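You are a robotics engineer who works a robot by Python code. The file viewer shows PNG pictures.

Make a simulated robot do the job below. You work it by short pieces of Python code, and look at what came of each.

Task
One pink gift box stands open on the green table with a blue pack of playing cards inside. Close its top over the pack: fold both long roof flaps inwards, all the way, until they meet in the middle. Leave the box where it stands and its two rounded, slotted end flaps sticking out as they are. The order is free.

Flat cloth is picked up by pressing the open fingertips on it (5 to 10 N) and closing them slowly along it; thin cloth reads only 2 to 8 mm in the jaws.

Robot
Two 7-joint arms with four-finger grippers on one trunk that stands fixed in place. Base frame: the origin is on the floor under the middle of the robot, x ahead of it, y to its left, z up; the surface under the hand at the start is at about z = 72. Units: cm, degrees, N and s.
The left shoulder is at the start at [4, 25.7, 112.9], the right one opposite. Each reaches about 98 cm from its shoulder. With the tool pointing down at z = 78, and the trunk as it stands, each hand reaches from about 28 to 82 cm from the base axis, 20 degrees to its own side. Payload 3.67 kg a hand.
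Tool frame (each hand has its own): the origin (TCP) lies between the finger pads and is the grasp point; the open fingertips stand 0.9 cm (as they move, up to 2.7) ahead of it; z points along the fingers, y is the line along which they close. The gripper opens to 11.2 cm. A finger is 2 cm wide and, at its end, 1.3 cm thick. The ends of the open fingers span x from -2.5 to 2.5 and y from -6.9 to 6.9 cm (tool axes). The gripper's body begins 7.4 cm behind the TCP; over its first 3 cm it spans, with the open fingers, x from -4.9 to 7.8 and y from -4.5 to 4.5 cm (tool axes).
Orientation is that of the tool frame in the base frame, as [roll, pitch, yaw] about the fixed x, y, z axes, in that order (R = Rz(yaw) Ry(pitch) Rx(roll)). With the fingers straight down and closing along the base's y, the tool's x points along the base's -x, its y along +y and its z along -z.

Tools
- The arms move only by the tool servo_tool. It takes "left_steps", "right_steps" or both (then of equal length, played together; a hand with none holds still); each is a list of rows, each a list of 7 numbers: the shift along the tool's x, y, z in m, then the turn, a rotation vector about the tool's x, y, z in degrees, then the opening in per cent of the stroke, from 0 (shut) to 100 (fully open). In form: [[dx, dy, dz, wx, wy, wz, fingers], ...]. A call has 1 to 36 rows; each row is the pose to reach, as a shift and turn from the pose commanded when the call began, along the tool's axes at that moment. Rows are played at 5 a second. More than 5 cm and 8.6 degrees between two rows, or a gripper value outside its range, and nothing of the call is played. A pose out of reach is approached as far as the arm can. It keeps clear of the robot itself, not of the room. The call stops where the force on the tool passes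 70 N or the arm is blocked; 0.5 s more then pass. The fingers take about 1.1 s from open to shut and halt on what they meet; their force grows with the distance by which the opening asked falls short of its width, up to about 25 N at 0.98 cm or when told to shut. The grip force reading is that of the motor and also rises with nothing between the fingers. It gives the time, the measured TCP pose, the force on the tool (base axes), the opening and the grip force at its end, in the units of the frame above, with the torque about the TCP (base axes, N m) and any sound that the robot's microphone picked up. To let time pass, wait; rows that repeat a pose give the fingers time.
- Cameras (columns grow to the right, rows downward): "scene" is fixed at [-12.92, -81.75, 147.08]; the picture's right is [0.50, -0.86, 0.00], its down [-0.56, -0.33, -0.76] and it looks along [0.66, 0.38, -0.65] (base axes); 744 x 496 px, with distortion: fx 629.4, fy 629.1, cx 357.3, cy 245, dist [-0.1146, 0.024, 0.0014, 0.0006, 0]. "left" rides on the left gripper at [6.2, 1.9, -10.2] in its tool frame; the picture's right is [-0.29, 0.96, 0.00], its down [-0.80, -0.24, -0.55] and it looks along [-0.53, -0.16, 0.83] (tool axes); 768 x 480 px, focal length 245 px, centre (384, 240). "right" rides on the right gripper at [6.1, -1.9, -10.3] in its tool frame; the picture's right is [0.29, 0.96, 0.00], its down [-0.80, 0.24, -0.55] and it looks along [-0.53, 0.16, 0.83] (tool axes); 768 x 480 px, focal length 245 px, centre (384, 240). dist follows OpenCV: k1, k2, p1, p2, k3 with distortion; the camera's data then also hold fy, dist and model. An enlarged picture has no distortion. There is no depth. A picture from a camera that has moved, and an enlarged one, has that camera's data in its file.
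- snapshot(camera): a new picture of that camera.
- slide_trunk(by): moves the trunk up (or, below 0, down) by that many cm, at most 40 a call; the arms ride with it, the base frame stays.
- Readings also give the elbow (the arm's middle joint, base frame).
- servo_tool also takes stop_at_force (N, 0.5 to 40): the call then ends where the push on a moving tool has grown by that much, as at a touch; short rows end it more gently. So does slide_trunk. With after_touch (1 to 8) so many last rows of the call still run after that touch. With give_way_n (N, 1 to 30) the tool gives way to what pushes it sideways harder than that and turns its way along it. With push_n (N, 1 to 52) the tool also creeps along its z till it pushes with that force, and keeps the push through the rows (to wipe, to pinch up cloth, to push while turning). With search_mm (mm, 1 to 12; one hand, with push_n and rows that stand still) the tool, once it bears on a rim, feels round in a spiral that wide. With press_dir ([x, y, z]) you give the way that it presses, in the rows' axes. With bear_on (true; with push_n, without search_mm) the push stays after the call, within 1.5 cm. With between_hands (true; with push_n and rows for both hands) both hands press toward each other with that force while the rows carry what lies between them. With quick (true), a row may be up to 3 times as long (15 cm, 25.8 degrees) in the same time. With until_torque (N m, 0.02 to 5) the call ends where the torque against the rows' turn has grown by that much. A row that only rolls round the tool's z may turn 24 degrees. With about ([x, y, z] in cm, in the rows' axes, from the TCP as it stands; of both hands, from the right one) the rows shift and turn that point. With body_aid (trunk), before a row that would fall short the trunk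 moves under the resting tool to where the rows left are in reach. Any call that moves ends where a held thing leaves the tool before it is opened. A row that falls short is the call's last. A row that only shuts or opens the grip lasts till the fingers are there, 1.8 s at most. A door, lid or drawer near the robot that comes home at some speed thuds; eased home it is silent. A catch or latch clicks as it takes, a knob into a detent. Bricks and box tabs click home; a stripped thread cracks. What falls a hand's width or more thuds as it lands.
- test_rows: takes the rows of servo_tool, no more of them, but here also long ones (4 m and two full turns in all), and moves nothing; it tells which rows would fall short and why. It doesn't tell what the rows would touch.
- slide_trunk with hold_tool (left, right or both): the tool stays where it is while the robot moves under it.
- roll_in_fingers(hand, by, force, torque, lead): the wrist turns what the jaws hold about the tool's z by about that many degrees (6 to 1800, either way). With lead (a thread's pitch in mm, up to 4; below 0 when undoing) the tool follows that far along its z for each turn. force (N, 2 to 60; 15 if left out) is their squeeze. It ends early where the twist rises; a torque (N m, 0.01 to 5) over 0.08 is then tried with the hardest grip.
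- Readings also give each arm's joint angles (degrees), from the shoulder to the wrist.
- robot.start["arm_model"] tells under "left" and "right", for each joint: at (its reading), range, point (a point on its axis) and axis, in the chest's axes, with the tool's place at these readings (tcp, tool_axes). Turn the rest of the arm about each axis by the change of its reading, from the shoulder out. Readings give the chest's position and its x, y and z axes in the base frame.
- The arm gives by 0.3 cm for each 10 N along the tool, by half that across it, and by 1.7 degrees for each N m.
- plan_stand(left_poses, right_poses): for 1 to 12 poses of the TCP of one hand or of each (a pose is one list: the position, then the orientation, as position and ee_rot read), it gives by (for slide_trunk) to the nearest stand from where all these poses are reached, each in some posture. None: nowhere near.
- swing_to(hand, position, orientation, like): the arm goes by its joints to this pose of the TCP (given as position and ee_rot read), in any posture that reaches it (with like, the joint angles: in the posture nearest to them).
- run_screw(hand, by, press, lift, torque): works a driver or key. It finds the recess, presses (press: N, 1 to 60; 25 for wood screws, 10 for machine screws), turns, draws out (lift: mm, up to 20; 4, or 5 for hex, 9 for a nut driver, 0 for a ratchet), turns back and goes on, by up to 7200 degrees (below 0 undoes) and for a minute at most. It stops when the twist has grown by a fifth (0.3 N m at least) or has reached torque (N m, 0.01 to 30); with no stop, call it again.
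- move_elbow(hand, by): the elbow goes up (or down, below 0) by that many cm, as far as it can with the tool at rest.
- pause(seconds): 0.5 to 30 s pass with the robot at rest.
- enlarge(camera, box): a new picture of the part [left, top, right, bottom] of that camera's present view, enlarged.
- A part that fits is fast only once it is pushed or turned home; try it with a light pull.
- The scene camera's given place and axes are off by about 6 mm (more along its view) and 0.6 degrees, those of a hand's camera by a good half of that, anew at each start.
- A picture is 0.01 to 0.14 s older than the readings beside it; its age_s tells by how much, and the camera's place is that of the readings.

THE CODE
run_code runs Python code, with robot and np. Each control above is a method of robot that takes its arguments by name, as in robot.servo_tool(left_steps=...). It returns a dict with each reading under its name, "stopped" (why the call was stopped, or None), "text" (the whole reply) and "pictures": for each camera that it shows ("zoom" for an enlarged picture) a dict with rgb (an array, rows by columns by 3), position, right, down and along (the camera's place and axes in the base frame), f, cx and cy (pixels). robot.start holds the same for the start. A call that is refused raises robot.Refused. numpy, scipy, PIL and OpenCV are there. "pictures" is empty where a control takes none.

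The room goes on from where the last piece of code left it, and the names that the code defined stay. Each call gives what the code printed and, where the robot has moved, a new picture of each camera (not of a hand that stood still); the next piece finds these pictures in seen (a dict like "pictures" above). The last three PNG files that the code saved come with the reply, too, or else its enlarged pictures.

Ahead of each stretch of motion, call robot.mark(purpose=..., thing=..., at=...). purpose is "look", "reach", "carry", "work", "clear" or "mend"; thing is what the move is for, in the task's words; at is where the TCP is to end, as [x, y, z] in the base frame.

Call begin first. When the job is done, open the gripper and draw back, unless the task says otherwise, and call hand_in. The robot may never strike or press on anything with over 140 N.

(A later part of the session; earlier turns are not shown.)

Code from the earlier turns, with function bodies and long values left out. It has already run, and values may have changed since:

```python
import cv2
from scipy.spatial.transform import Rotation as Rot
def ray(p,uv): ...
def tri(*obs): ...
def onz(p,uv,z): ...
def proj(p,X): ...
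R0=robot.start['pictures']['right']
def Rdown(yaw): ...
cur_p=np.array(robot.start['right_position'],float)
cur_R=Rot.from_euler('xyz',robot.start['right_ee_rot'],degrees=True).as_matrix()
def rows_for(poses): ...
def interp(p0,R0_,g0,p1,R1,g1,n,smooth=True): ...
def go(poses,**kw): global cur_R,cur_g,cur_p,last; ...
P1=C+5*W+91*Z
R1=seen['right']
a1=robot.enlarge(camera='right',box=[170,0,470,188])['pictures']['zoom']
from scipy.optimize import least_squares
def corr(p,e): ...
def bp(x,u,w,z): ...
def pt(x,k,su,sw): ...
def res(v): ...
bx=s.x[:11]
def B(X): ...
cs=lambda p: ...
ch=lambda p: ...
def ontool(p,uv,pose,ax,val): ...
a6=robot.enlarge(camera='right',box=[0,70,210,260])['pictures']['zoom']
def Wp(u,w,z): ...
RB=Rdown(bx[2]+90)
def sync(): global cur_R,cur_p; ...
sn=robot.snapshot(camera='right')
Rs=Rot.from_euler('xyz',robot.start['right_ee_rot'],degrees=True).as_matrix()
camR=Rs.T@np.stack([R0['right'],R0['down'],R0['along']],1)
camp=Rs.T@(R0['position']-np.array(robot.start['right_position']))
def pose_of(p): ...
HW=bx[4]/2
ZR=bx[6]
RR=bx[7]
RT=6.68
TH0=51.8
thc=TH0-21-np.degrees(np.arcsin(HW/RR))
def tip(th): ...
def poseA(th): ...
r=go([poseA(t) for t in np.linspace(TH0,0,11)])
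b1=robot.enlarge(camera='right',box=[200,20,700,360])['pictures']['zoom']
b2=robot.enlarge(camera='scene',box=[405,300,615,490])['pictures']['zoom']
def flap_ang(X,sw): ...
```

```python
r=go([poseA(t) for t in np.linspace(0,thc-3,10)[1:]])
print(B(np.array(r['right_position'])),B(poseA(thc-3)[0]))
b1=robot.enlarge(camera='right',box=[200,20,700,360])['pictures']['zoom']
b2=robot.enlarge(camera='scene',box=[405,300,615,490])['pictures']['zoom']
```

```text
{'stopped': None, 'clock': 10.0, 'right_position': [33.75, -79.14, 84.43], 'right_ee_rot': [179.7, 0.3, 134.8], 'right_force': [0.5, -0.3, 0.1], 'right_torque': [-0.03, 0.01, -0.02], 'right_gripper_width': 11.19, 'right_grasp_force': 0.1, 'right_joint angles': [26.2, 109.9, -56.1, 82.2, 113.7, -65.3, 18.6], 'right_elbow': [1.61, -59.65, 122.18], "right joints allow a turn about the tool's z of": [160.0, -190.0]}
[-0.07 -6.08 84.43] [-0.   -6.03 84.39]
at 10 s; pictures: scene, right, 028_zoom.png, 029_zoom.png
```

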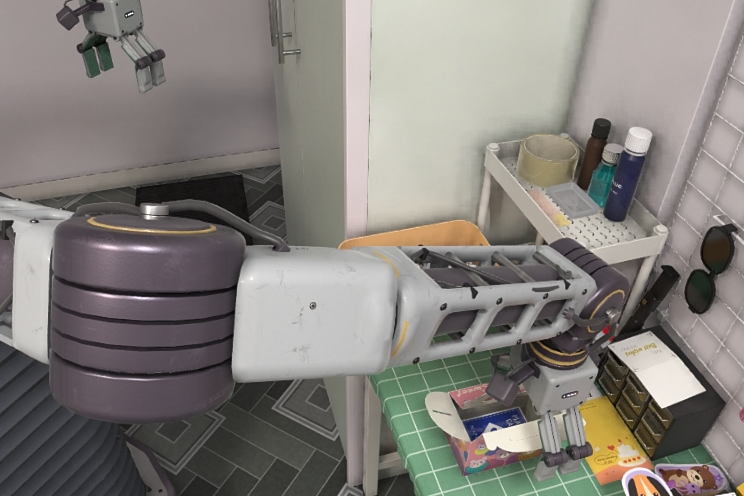

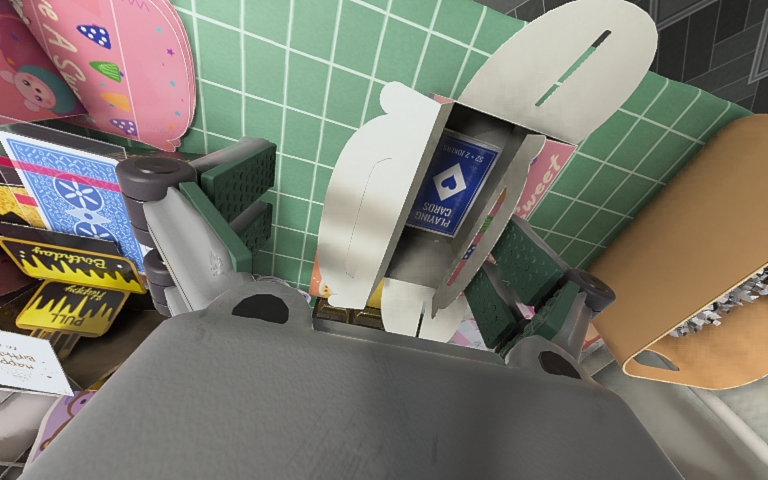

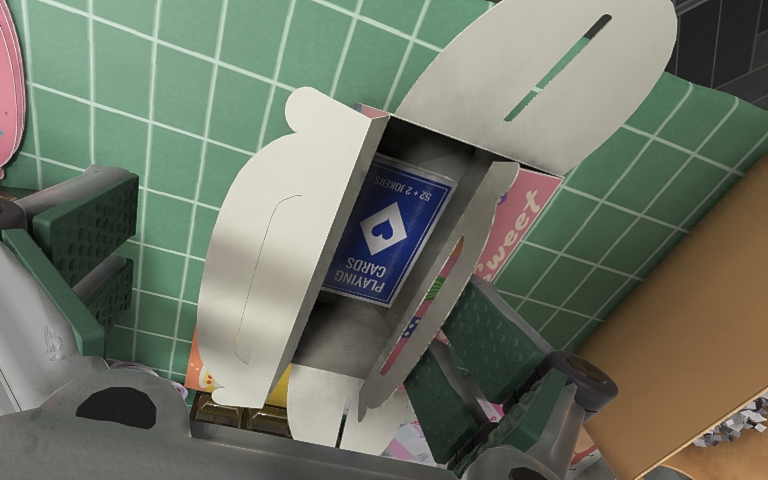

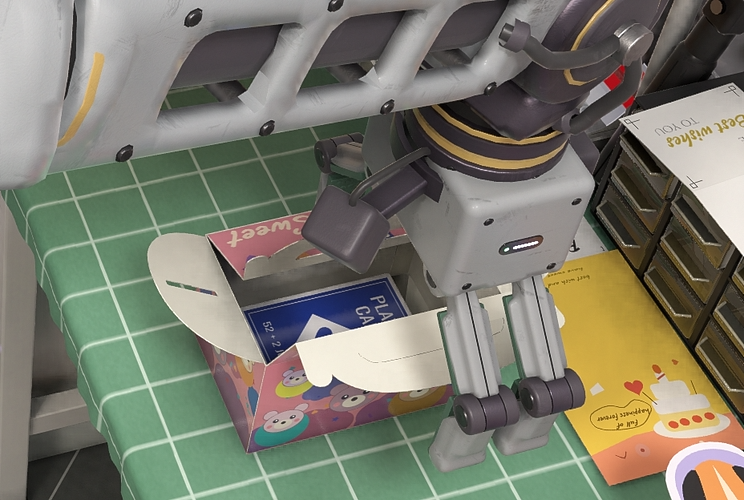

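```python
c1=robot.enlarge(camera='right',box=[440,80,620,215])['pictures']['zoom']
c2=robot.enlarge(camera='scene',box=[420,370,530,450])['pictures']['zoom']
for k,o in {'crease':[(ch(b1),(494,161)),(cs(b2),(242,278))],'rim':[(ch(b1),(565,176)),(cs(b2),(207,236))]}.items():
    X,e=tri(*o);print(k,B(X),e,flap_ang(X,1))
```

```text
crease [-6.1   0.21 81.01] [0.15, 0.15] (np.float64(-75.15977279450452), np.float64(3.8204638467557497))
rim [-6.41  3.97 79.79] [0.04, 0.04] (np.float64(165.97965211270827), np.float64(0.25124609231109646))
at 10 s; pictures: 031_zoom.png, 032_zoom.png
```

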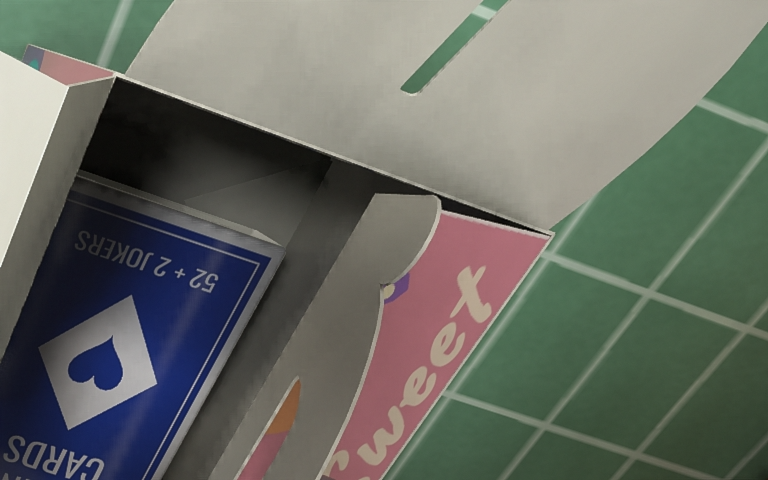

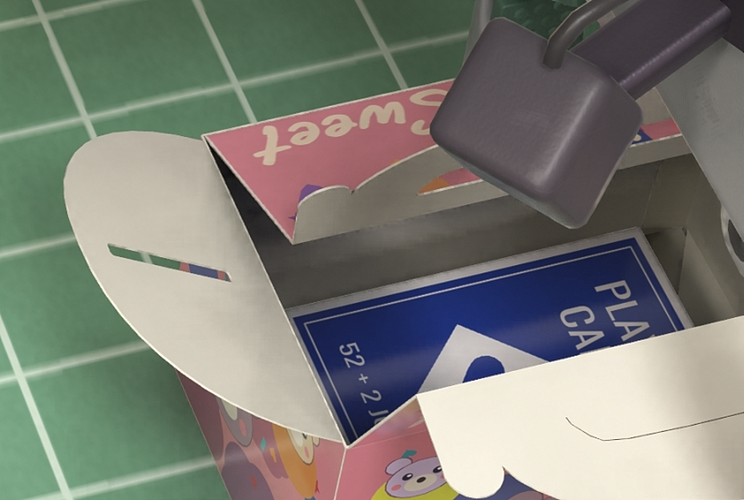

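```python
def fit_ang(p,uv,su,sw,rad=None,off=0,u=None):
    rad=rad or RR;u=u or bx[10]/2
    f=lambda a:proj(p,Wp(su*u,sw*(HW+rad*np.sin(np.radians(a[0]+off))),ZR+rad*np.cos(np.radians(a[0]+off))))[0]-uv
    s=least_squares(f,[-65.]);return s.x,s.fun
print(proj(cs(c2),pt(bx,'rim',-1,1)),proj(cs(c2),pt(bx,'rim',-1,-1)))
print(fit_ang(cs(c2),(293,243),-1,1),fit_ang(cs(c2),(353,194),-1,1,5.3,19,5.28))
print(fit_ang(ch(c1),(374,194),-1,1),fit_ang(ch(c1),(381,287),-1,1,5.3,19,5.28))
P3=Wp(0,-9.6+5.6,83.5)
robot.mark(purpose='reach',thing='near long roof flap of the gift box',at=list(map(float,P3)))
r=go(interp(cur_p,cur_R,100,P3,RB,100,4))
print(B(np.array(r['right_position'])))
c1=robot.enlarge(camera='right',box=[400,50,600,200])['pictures']['zoom']
c2=robot.enlarge(camera='scene',box=[420,370,530,450])['pictures']['zoom']
```

```text
[[206.   136.36]] [[348.5  447.25]]
(array([-69.67]), array([ 2.64, -0.08])) (array([-71.98]), array([-0.38,  0.05]))
(array([-73.73]), array([  3.86, -10.32])) (array([-74.01]), array([  5.5 , -12.64]))
{'stopped': None, 'clock': 11.2, 'right_position': [35.3, -77.7, 83.67], 'right_ee_rot': [179.7, 0.3, 134.8], 'right_force': [-0.2, -0.4, 0.3], 'right_torque': [0.02, -0.02, 0.02], 'right_gripper_width': 11.19, 'right_grasp_force': 0.0, 'right_joint angles': [25.5, 108.3, -54.2, 83.2, 111.5, -65.3, 21.6], 'right_elbow': [1.58, -60.0, 121.27], "right joints allow a turn about the tool's z of": [170.0, -190.0]}
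[-0.   -3.96 83.67]
at 11 s; pictures: scene, right, 034_zoom.png, 035_zoom.png
```

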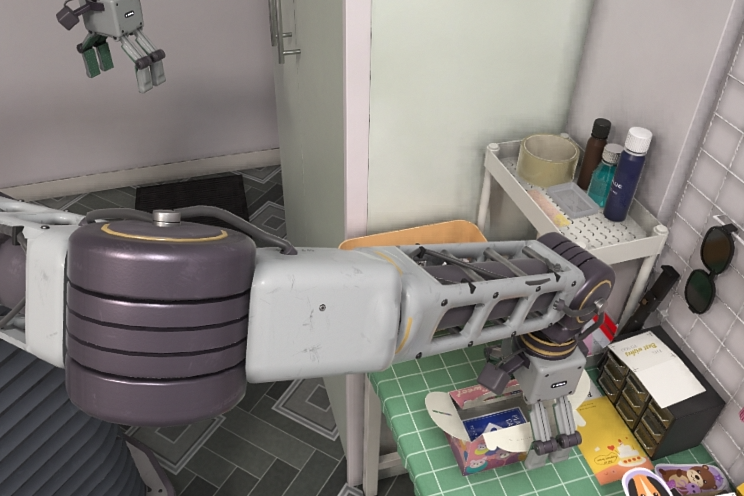

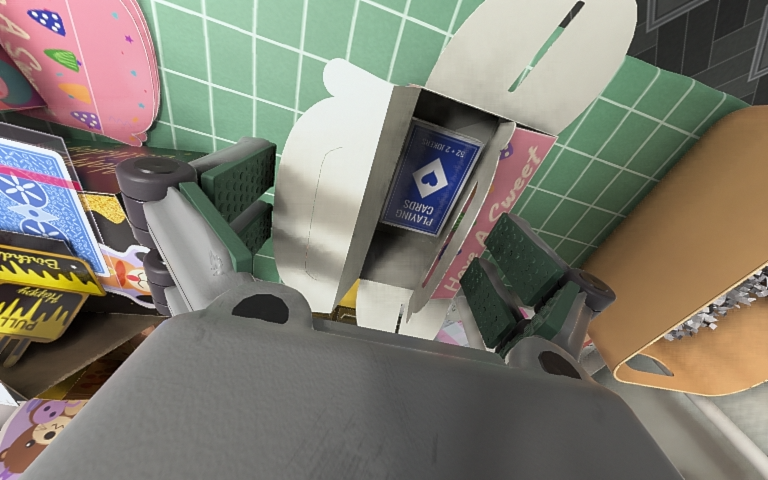

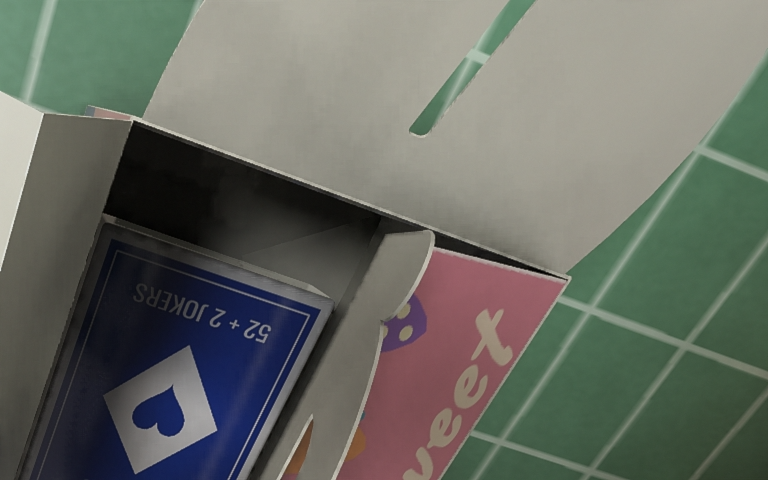

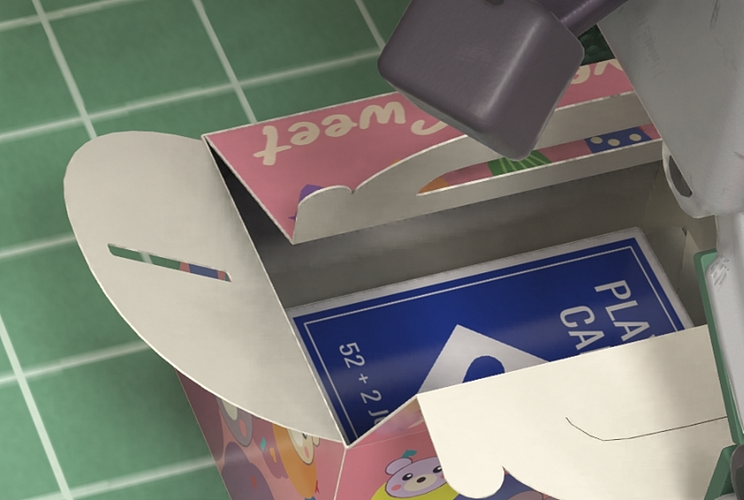

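```python
def poseB(th):
    w,z_=tip(th);ov=np.interp(th,[thc,-15,25,TH0],[1.8,1.3,1.2,1.6])
    return (Wp(0,-(w-5.6),z_-ov+0.9),RB,100)
the=-np.degrees(np.arcsin((HW-0.08)/RT))
robot.mark(purpose='work',thing='near long roof flap of the gift box',at=list(map(float,poseB(the)[0])))
ths=list(np.linspace(TH0,the+9,16))+[the+5,the+2,the+0.5,the]
r=go([poseB(t) for t in ths])
print(B(np.array(r['right_position'])),B(poseB(the)[0]))
c1=robot.enlarge(camera='right',box=[60,0,460,330])['pictures']['zoom']
c2=robot.enlarge(camera='scene',box=[405,310,615,490])['pictures']['zoom']
```

```text
{'stopped': None, 'clock': 15.4, 'right_position': [42.08, -70.9, 84.8], 'right_ee_rot': [179.7, 0.2, 134.8], 'right_force': [-0.6, 0.4, 0.2], 'right_torque': [0.0, 0.0, -0.02], 'right_gripper_width': 11.19, 'right_grasp_force': 0.1, 'right_joint angles': [21.7, 101.8, -40.1, 87.3, 102.3, -72.3, 34.5], 'right_elbow': [4.51, -60.45, 118.39], "right joints allow a turn about the tool's z of": [140.0, -200.0]}
[-0.05  5.64 84.8 ] [ 0.    5.52 84.67]
at 15 s; pictures: scene, right, 038_zoom.png, 039_zoom.png
```

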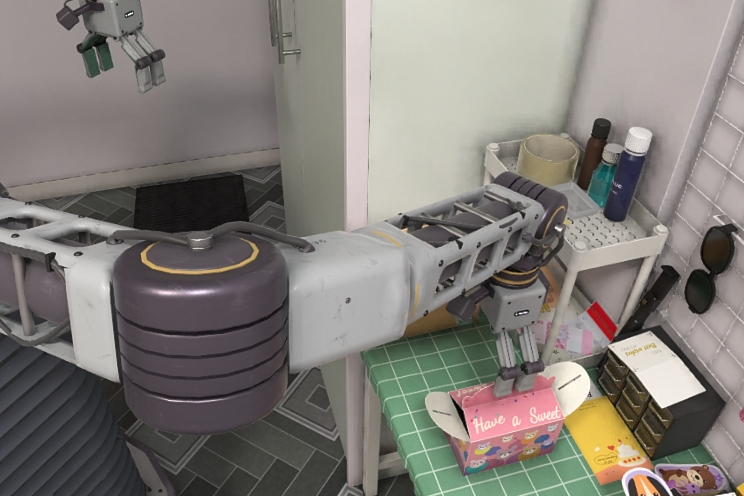

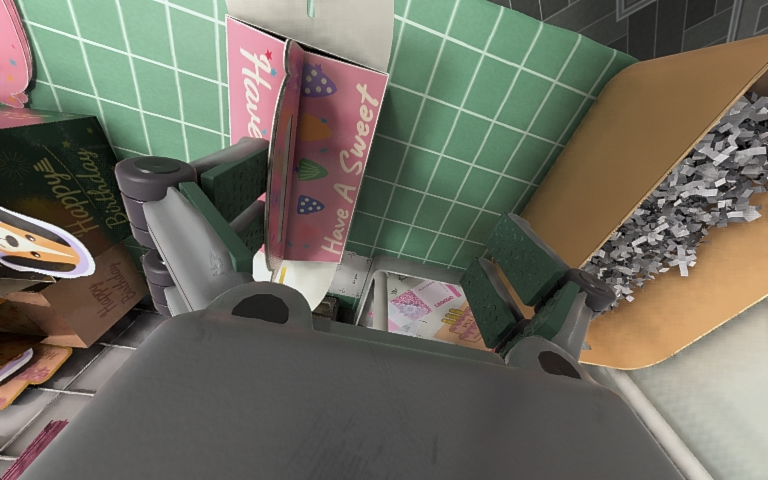

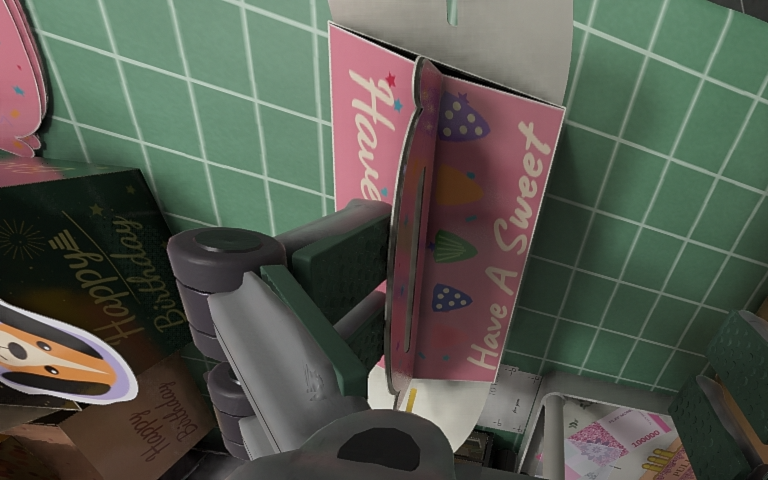

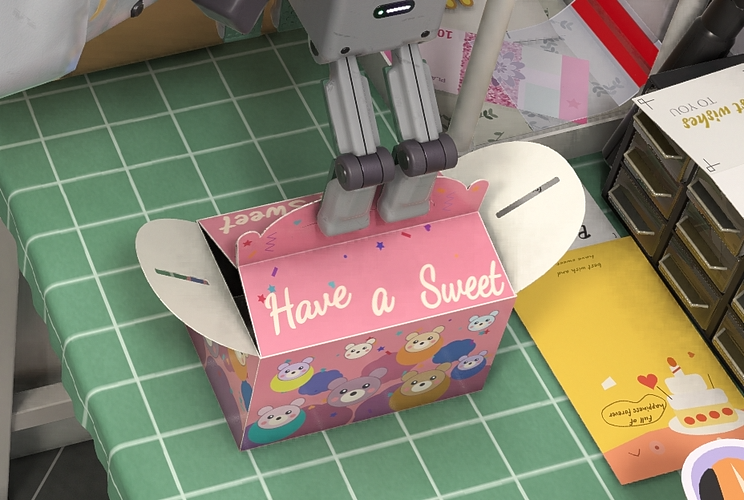

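```python
d1=robot.enlarge(camera='right',box=[220,0,400,112])['pictures']['zoom']
d3=robot.enlarge(camera='right',box=[190,130,370,300])['pictures']['zoom']
d2=robot.enlarge(camera='scene',box=[420,370,530,450])['pictures']['zoom']
```

```text
at 15 s; pictures: 041_zoom.png, 042_zoom.png, 043_zoom.png
```

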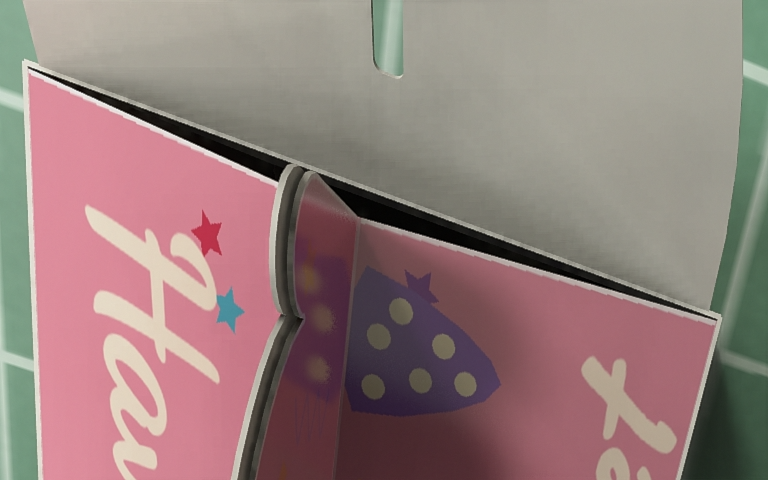

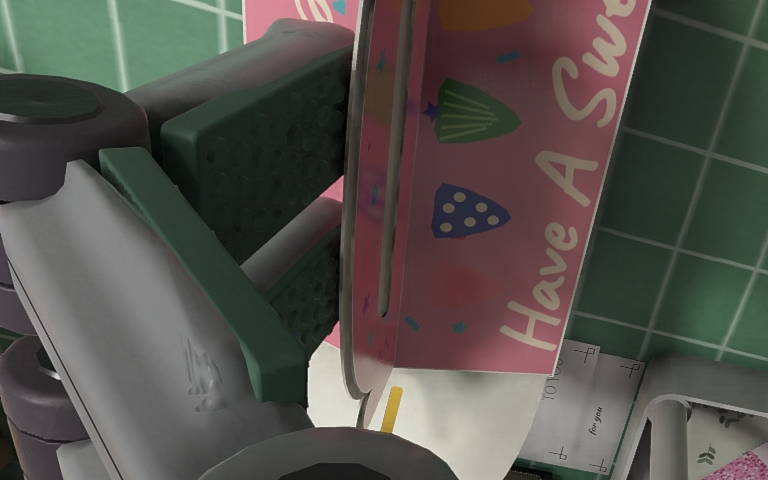

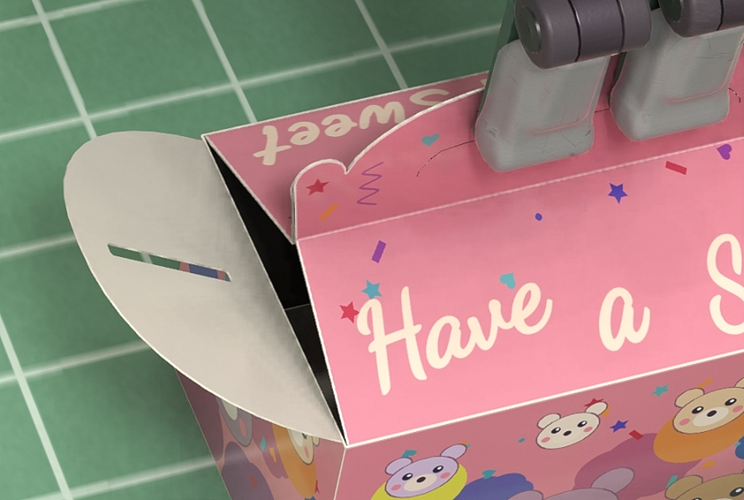

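```python
print(fit_ang(cs(d2),(293,243),-1,1),fit_ang(cs(d2),(298,239),-1,-1))
b=B(cur_p)
pts=[(0,-0.35,0.1),(0,-0.8,0.8),(-0.1,-1.1,2.4),(-0.5,-1.2,5),(-1.3,-1.2,8),(-2.2,-1.2,11),(-2.8,-1.2,13),(-3,-1.2,13.8)]
path=[(Wp(*(b+np.array(d))),RB,100) for d in pts]
robot.mark(purpose='clear',thing='gift box',at=list(map(float,path[-1][0])))
r=go(path)
e1=robot.enlarge(camera='right',box=[250,80,450,300])['pictures']['zoom']
e2=robot.enlarge(camera='scene',box=[405,310,615,490])['pictures']['zoom']
e3=robot.enlarge(camera='scene',box=[420,370,530,450])['pictures']['zoom']
```

```text
(array([-69.67]), array([ 2.64, -0.08])) (array([-66.97]), array([-1.42, -1.58]))
{'stopped': None, 'clock': 17.5, 'right_position': [38.95, -69.62, 98.57], 'right_ee_rot': [179.7, 0.2, 134.8], 'right_force': [-0.4, 0.1, 0.4], 'right_torque': [0.03, 0.0, 0.0], 'right_gripper_width': 11.19, 'right_grasp_force': 0.0, 'right_joint angles': [29.1, 114.4, -38.0, 93.4, 110.9, -82.0, 33.6], 'right_elbow': [0.08, -58.59, 125.08], "right joints allow a turn about the tool's z of": [160.0, -200.0]}
at 17 s; pictures: scene, right, 045_zoom.png, 046_zoom.png, 047_zoom.png
```

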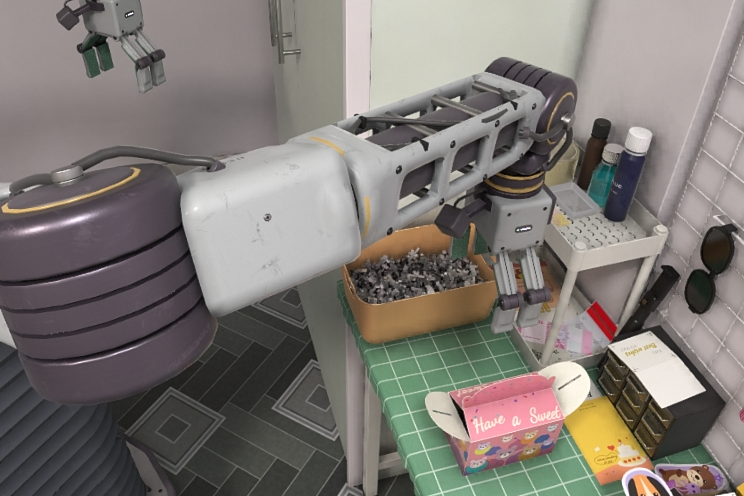

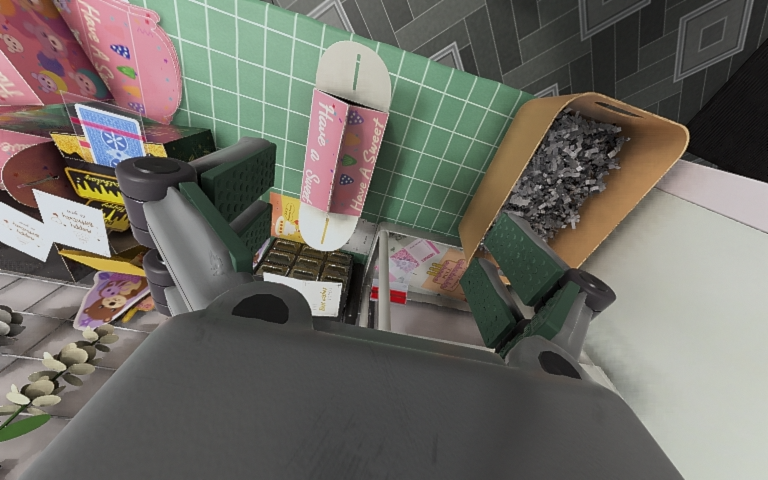

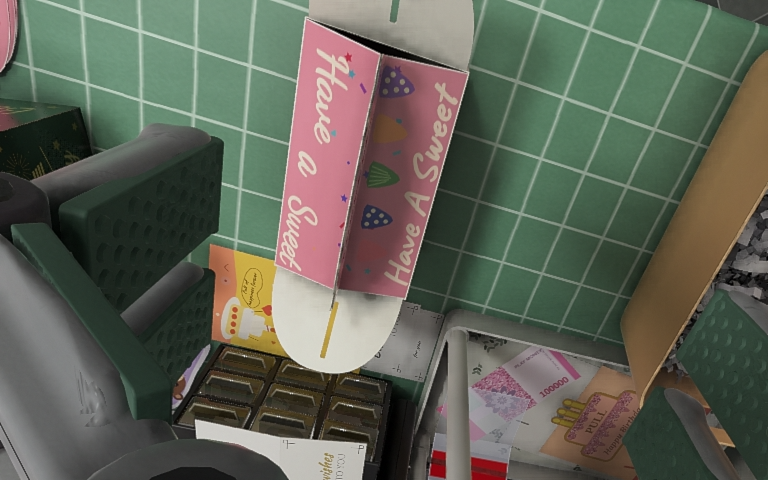

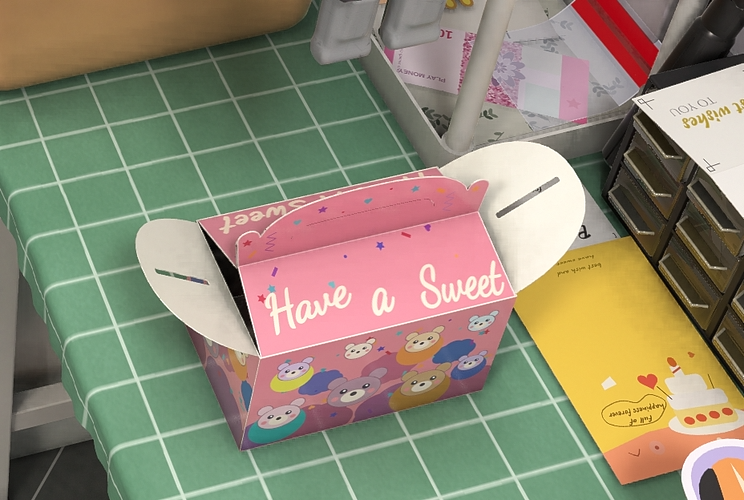

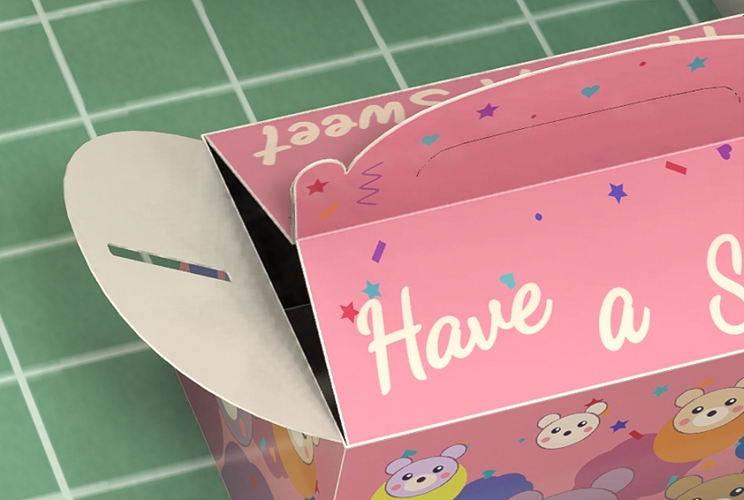

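```python
robot.pause(seconds=2)
f3=robot.enlarge(camera='scene',box=[420,370,530,450])['pictures']['zoom']
g=lambda p:cv2.cvtColor(p['rgb'],cv2.COLOR_RGB2GRAY).astype(np.float32)[130:270,260:460]
print(cv2.phaseCorrelate(g(e3),g(f3)))
f1=robot.enlarge(camera='right',box=[290,80,400,230])['pictures']['zoom']
```

```text
((0.022479779595073524, -0.007004879762661176), 1.0037176961368985)
at 19 s; pictures: scene, 050_zoom.png, 051_zoom.png
```

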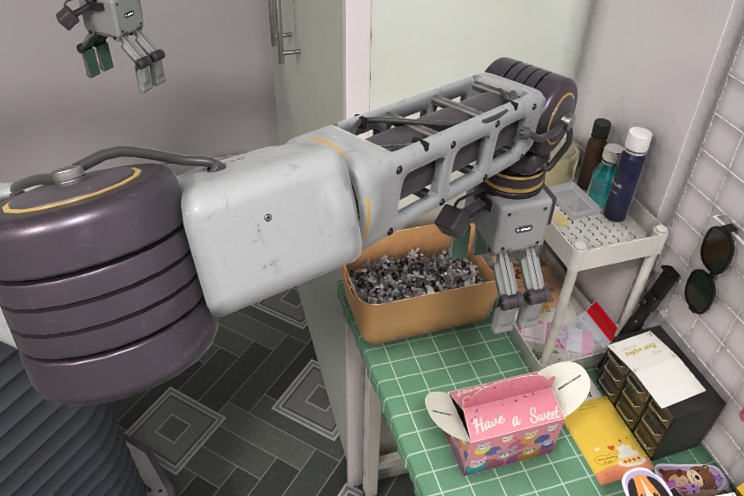

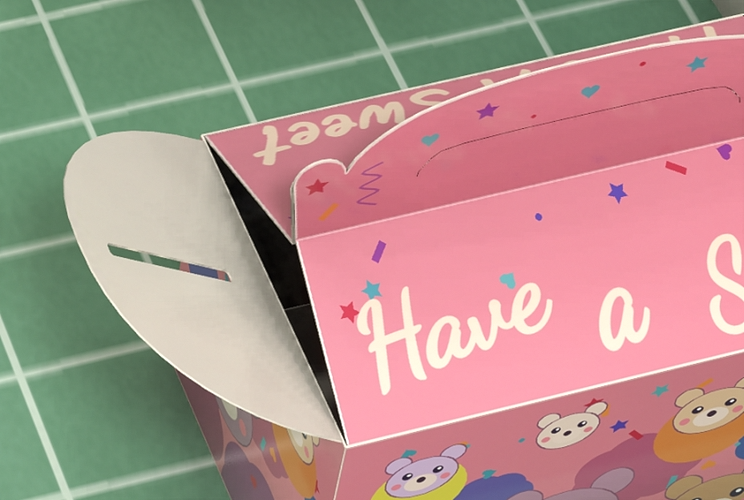

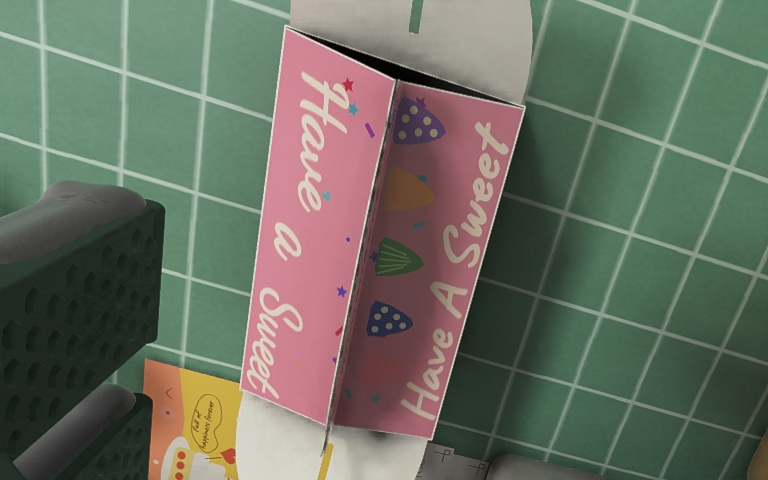

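Request:
hand_in()

```text
Handed in.
```

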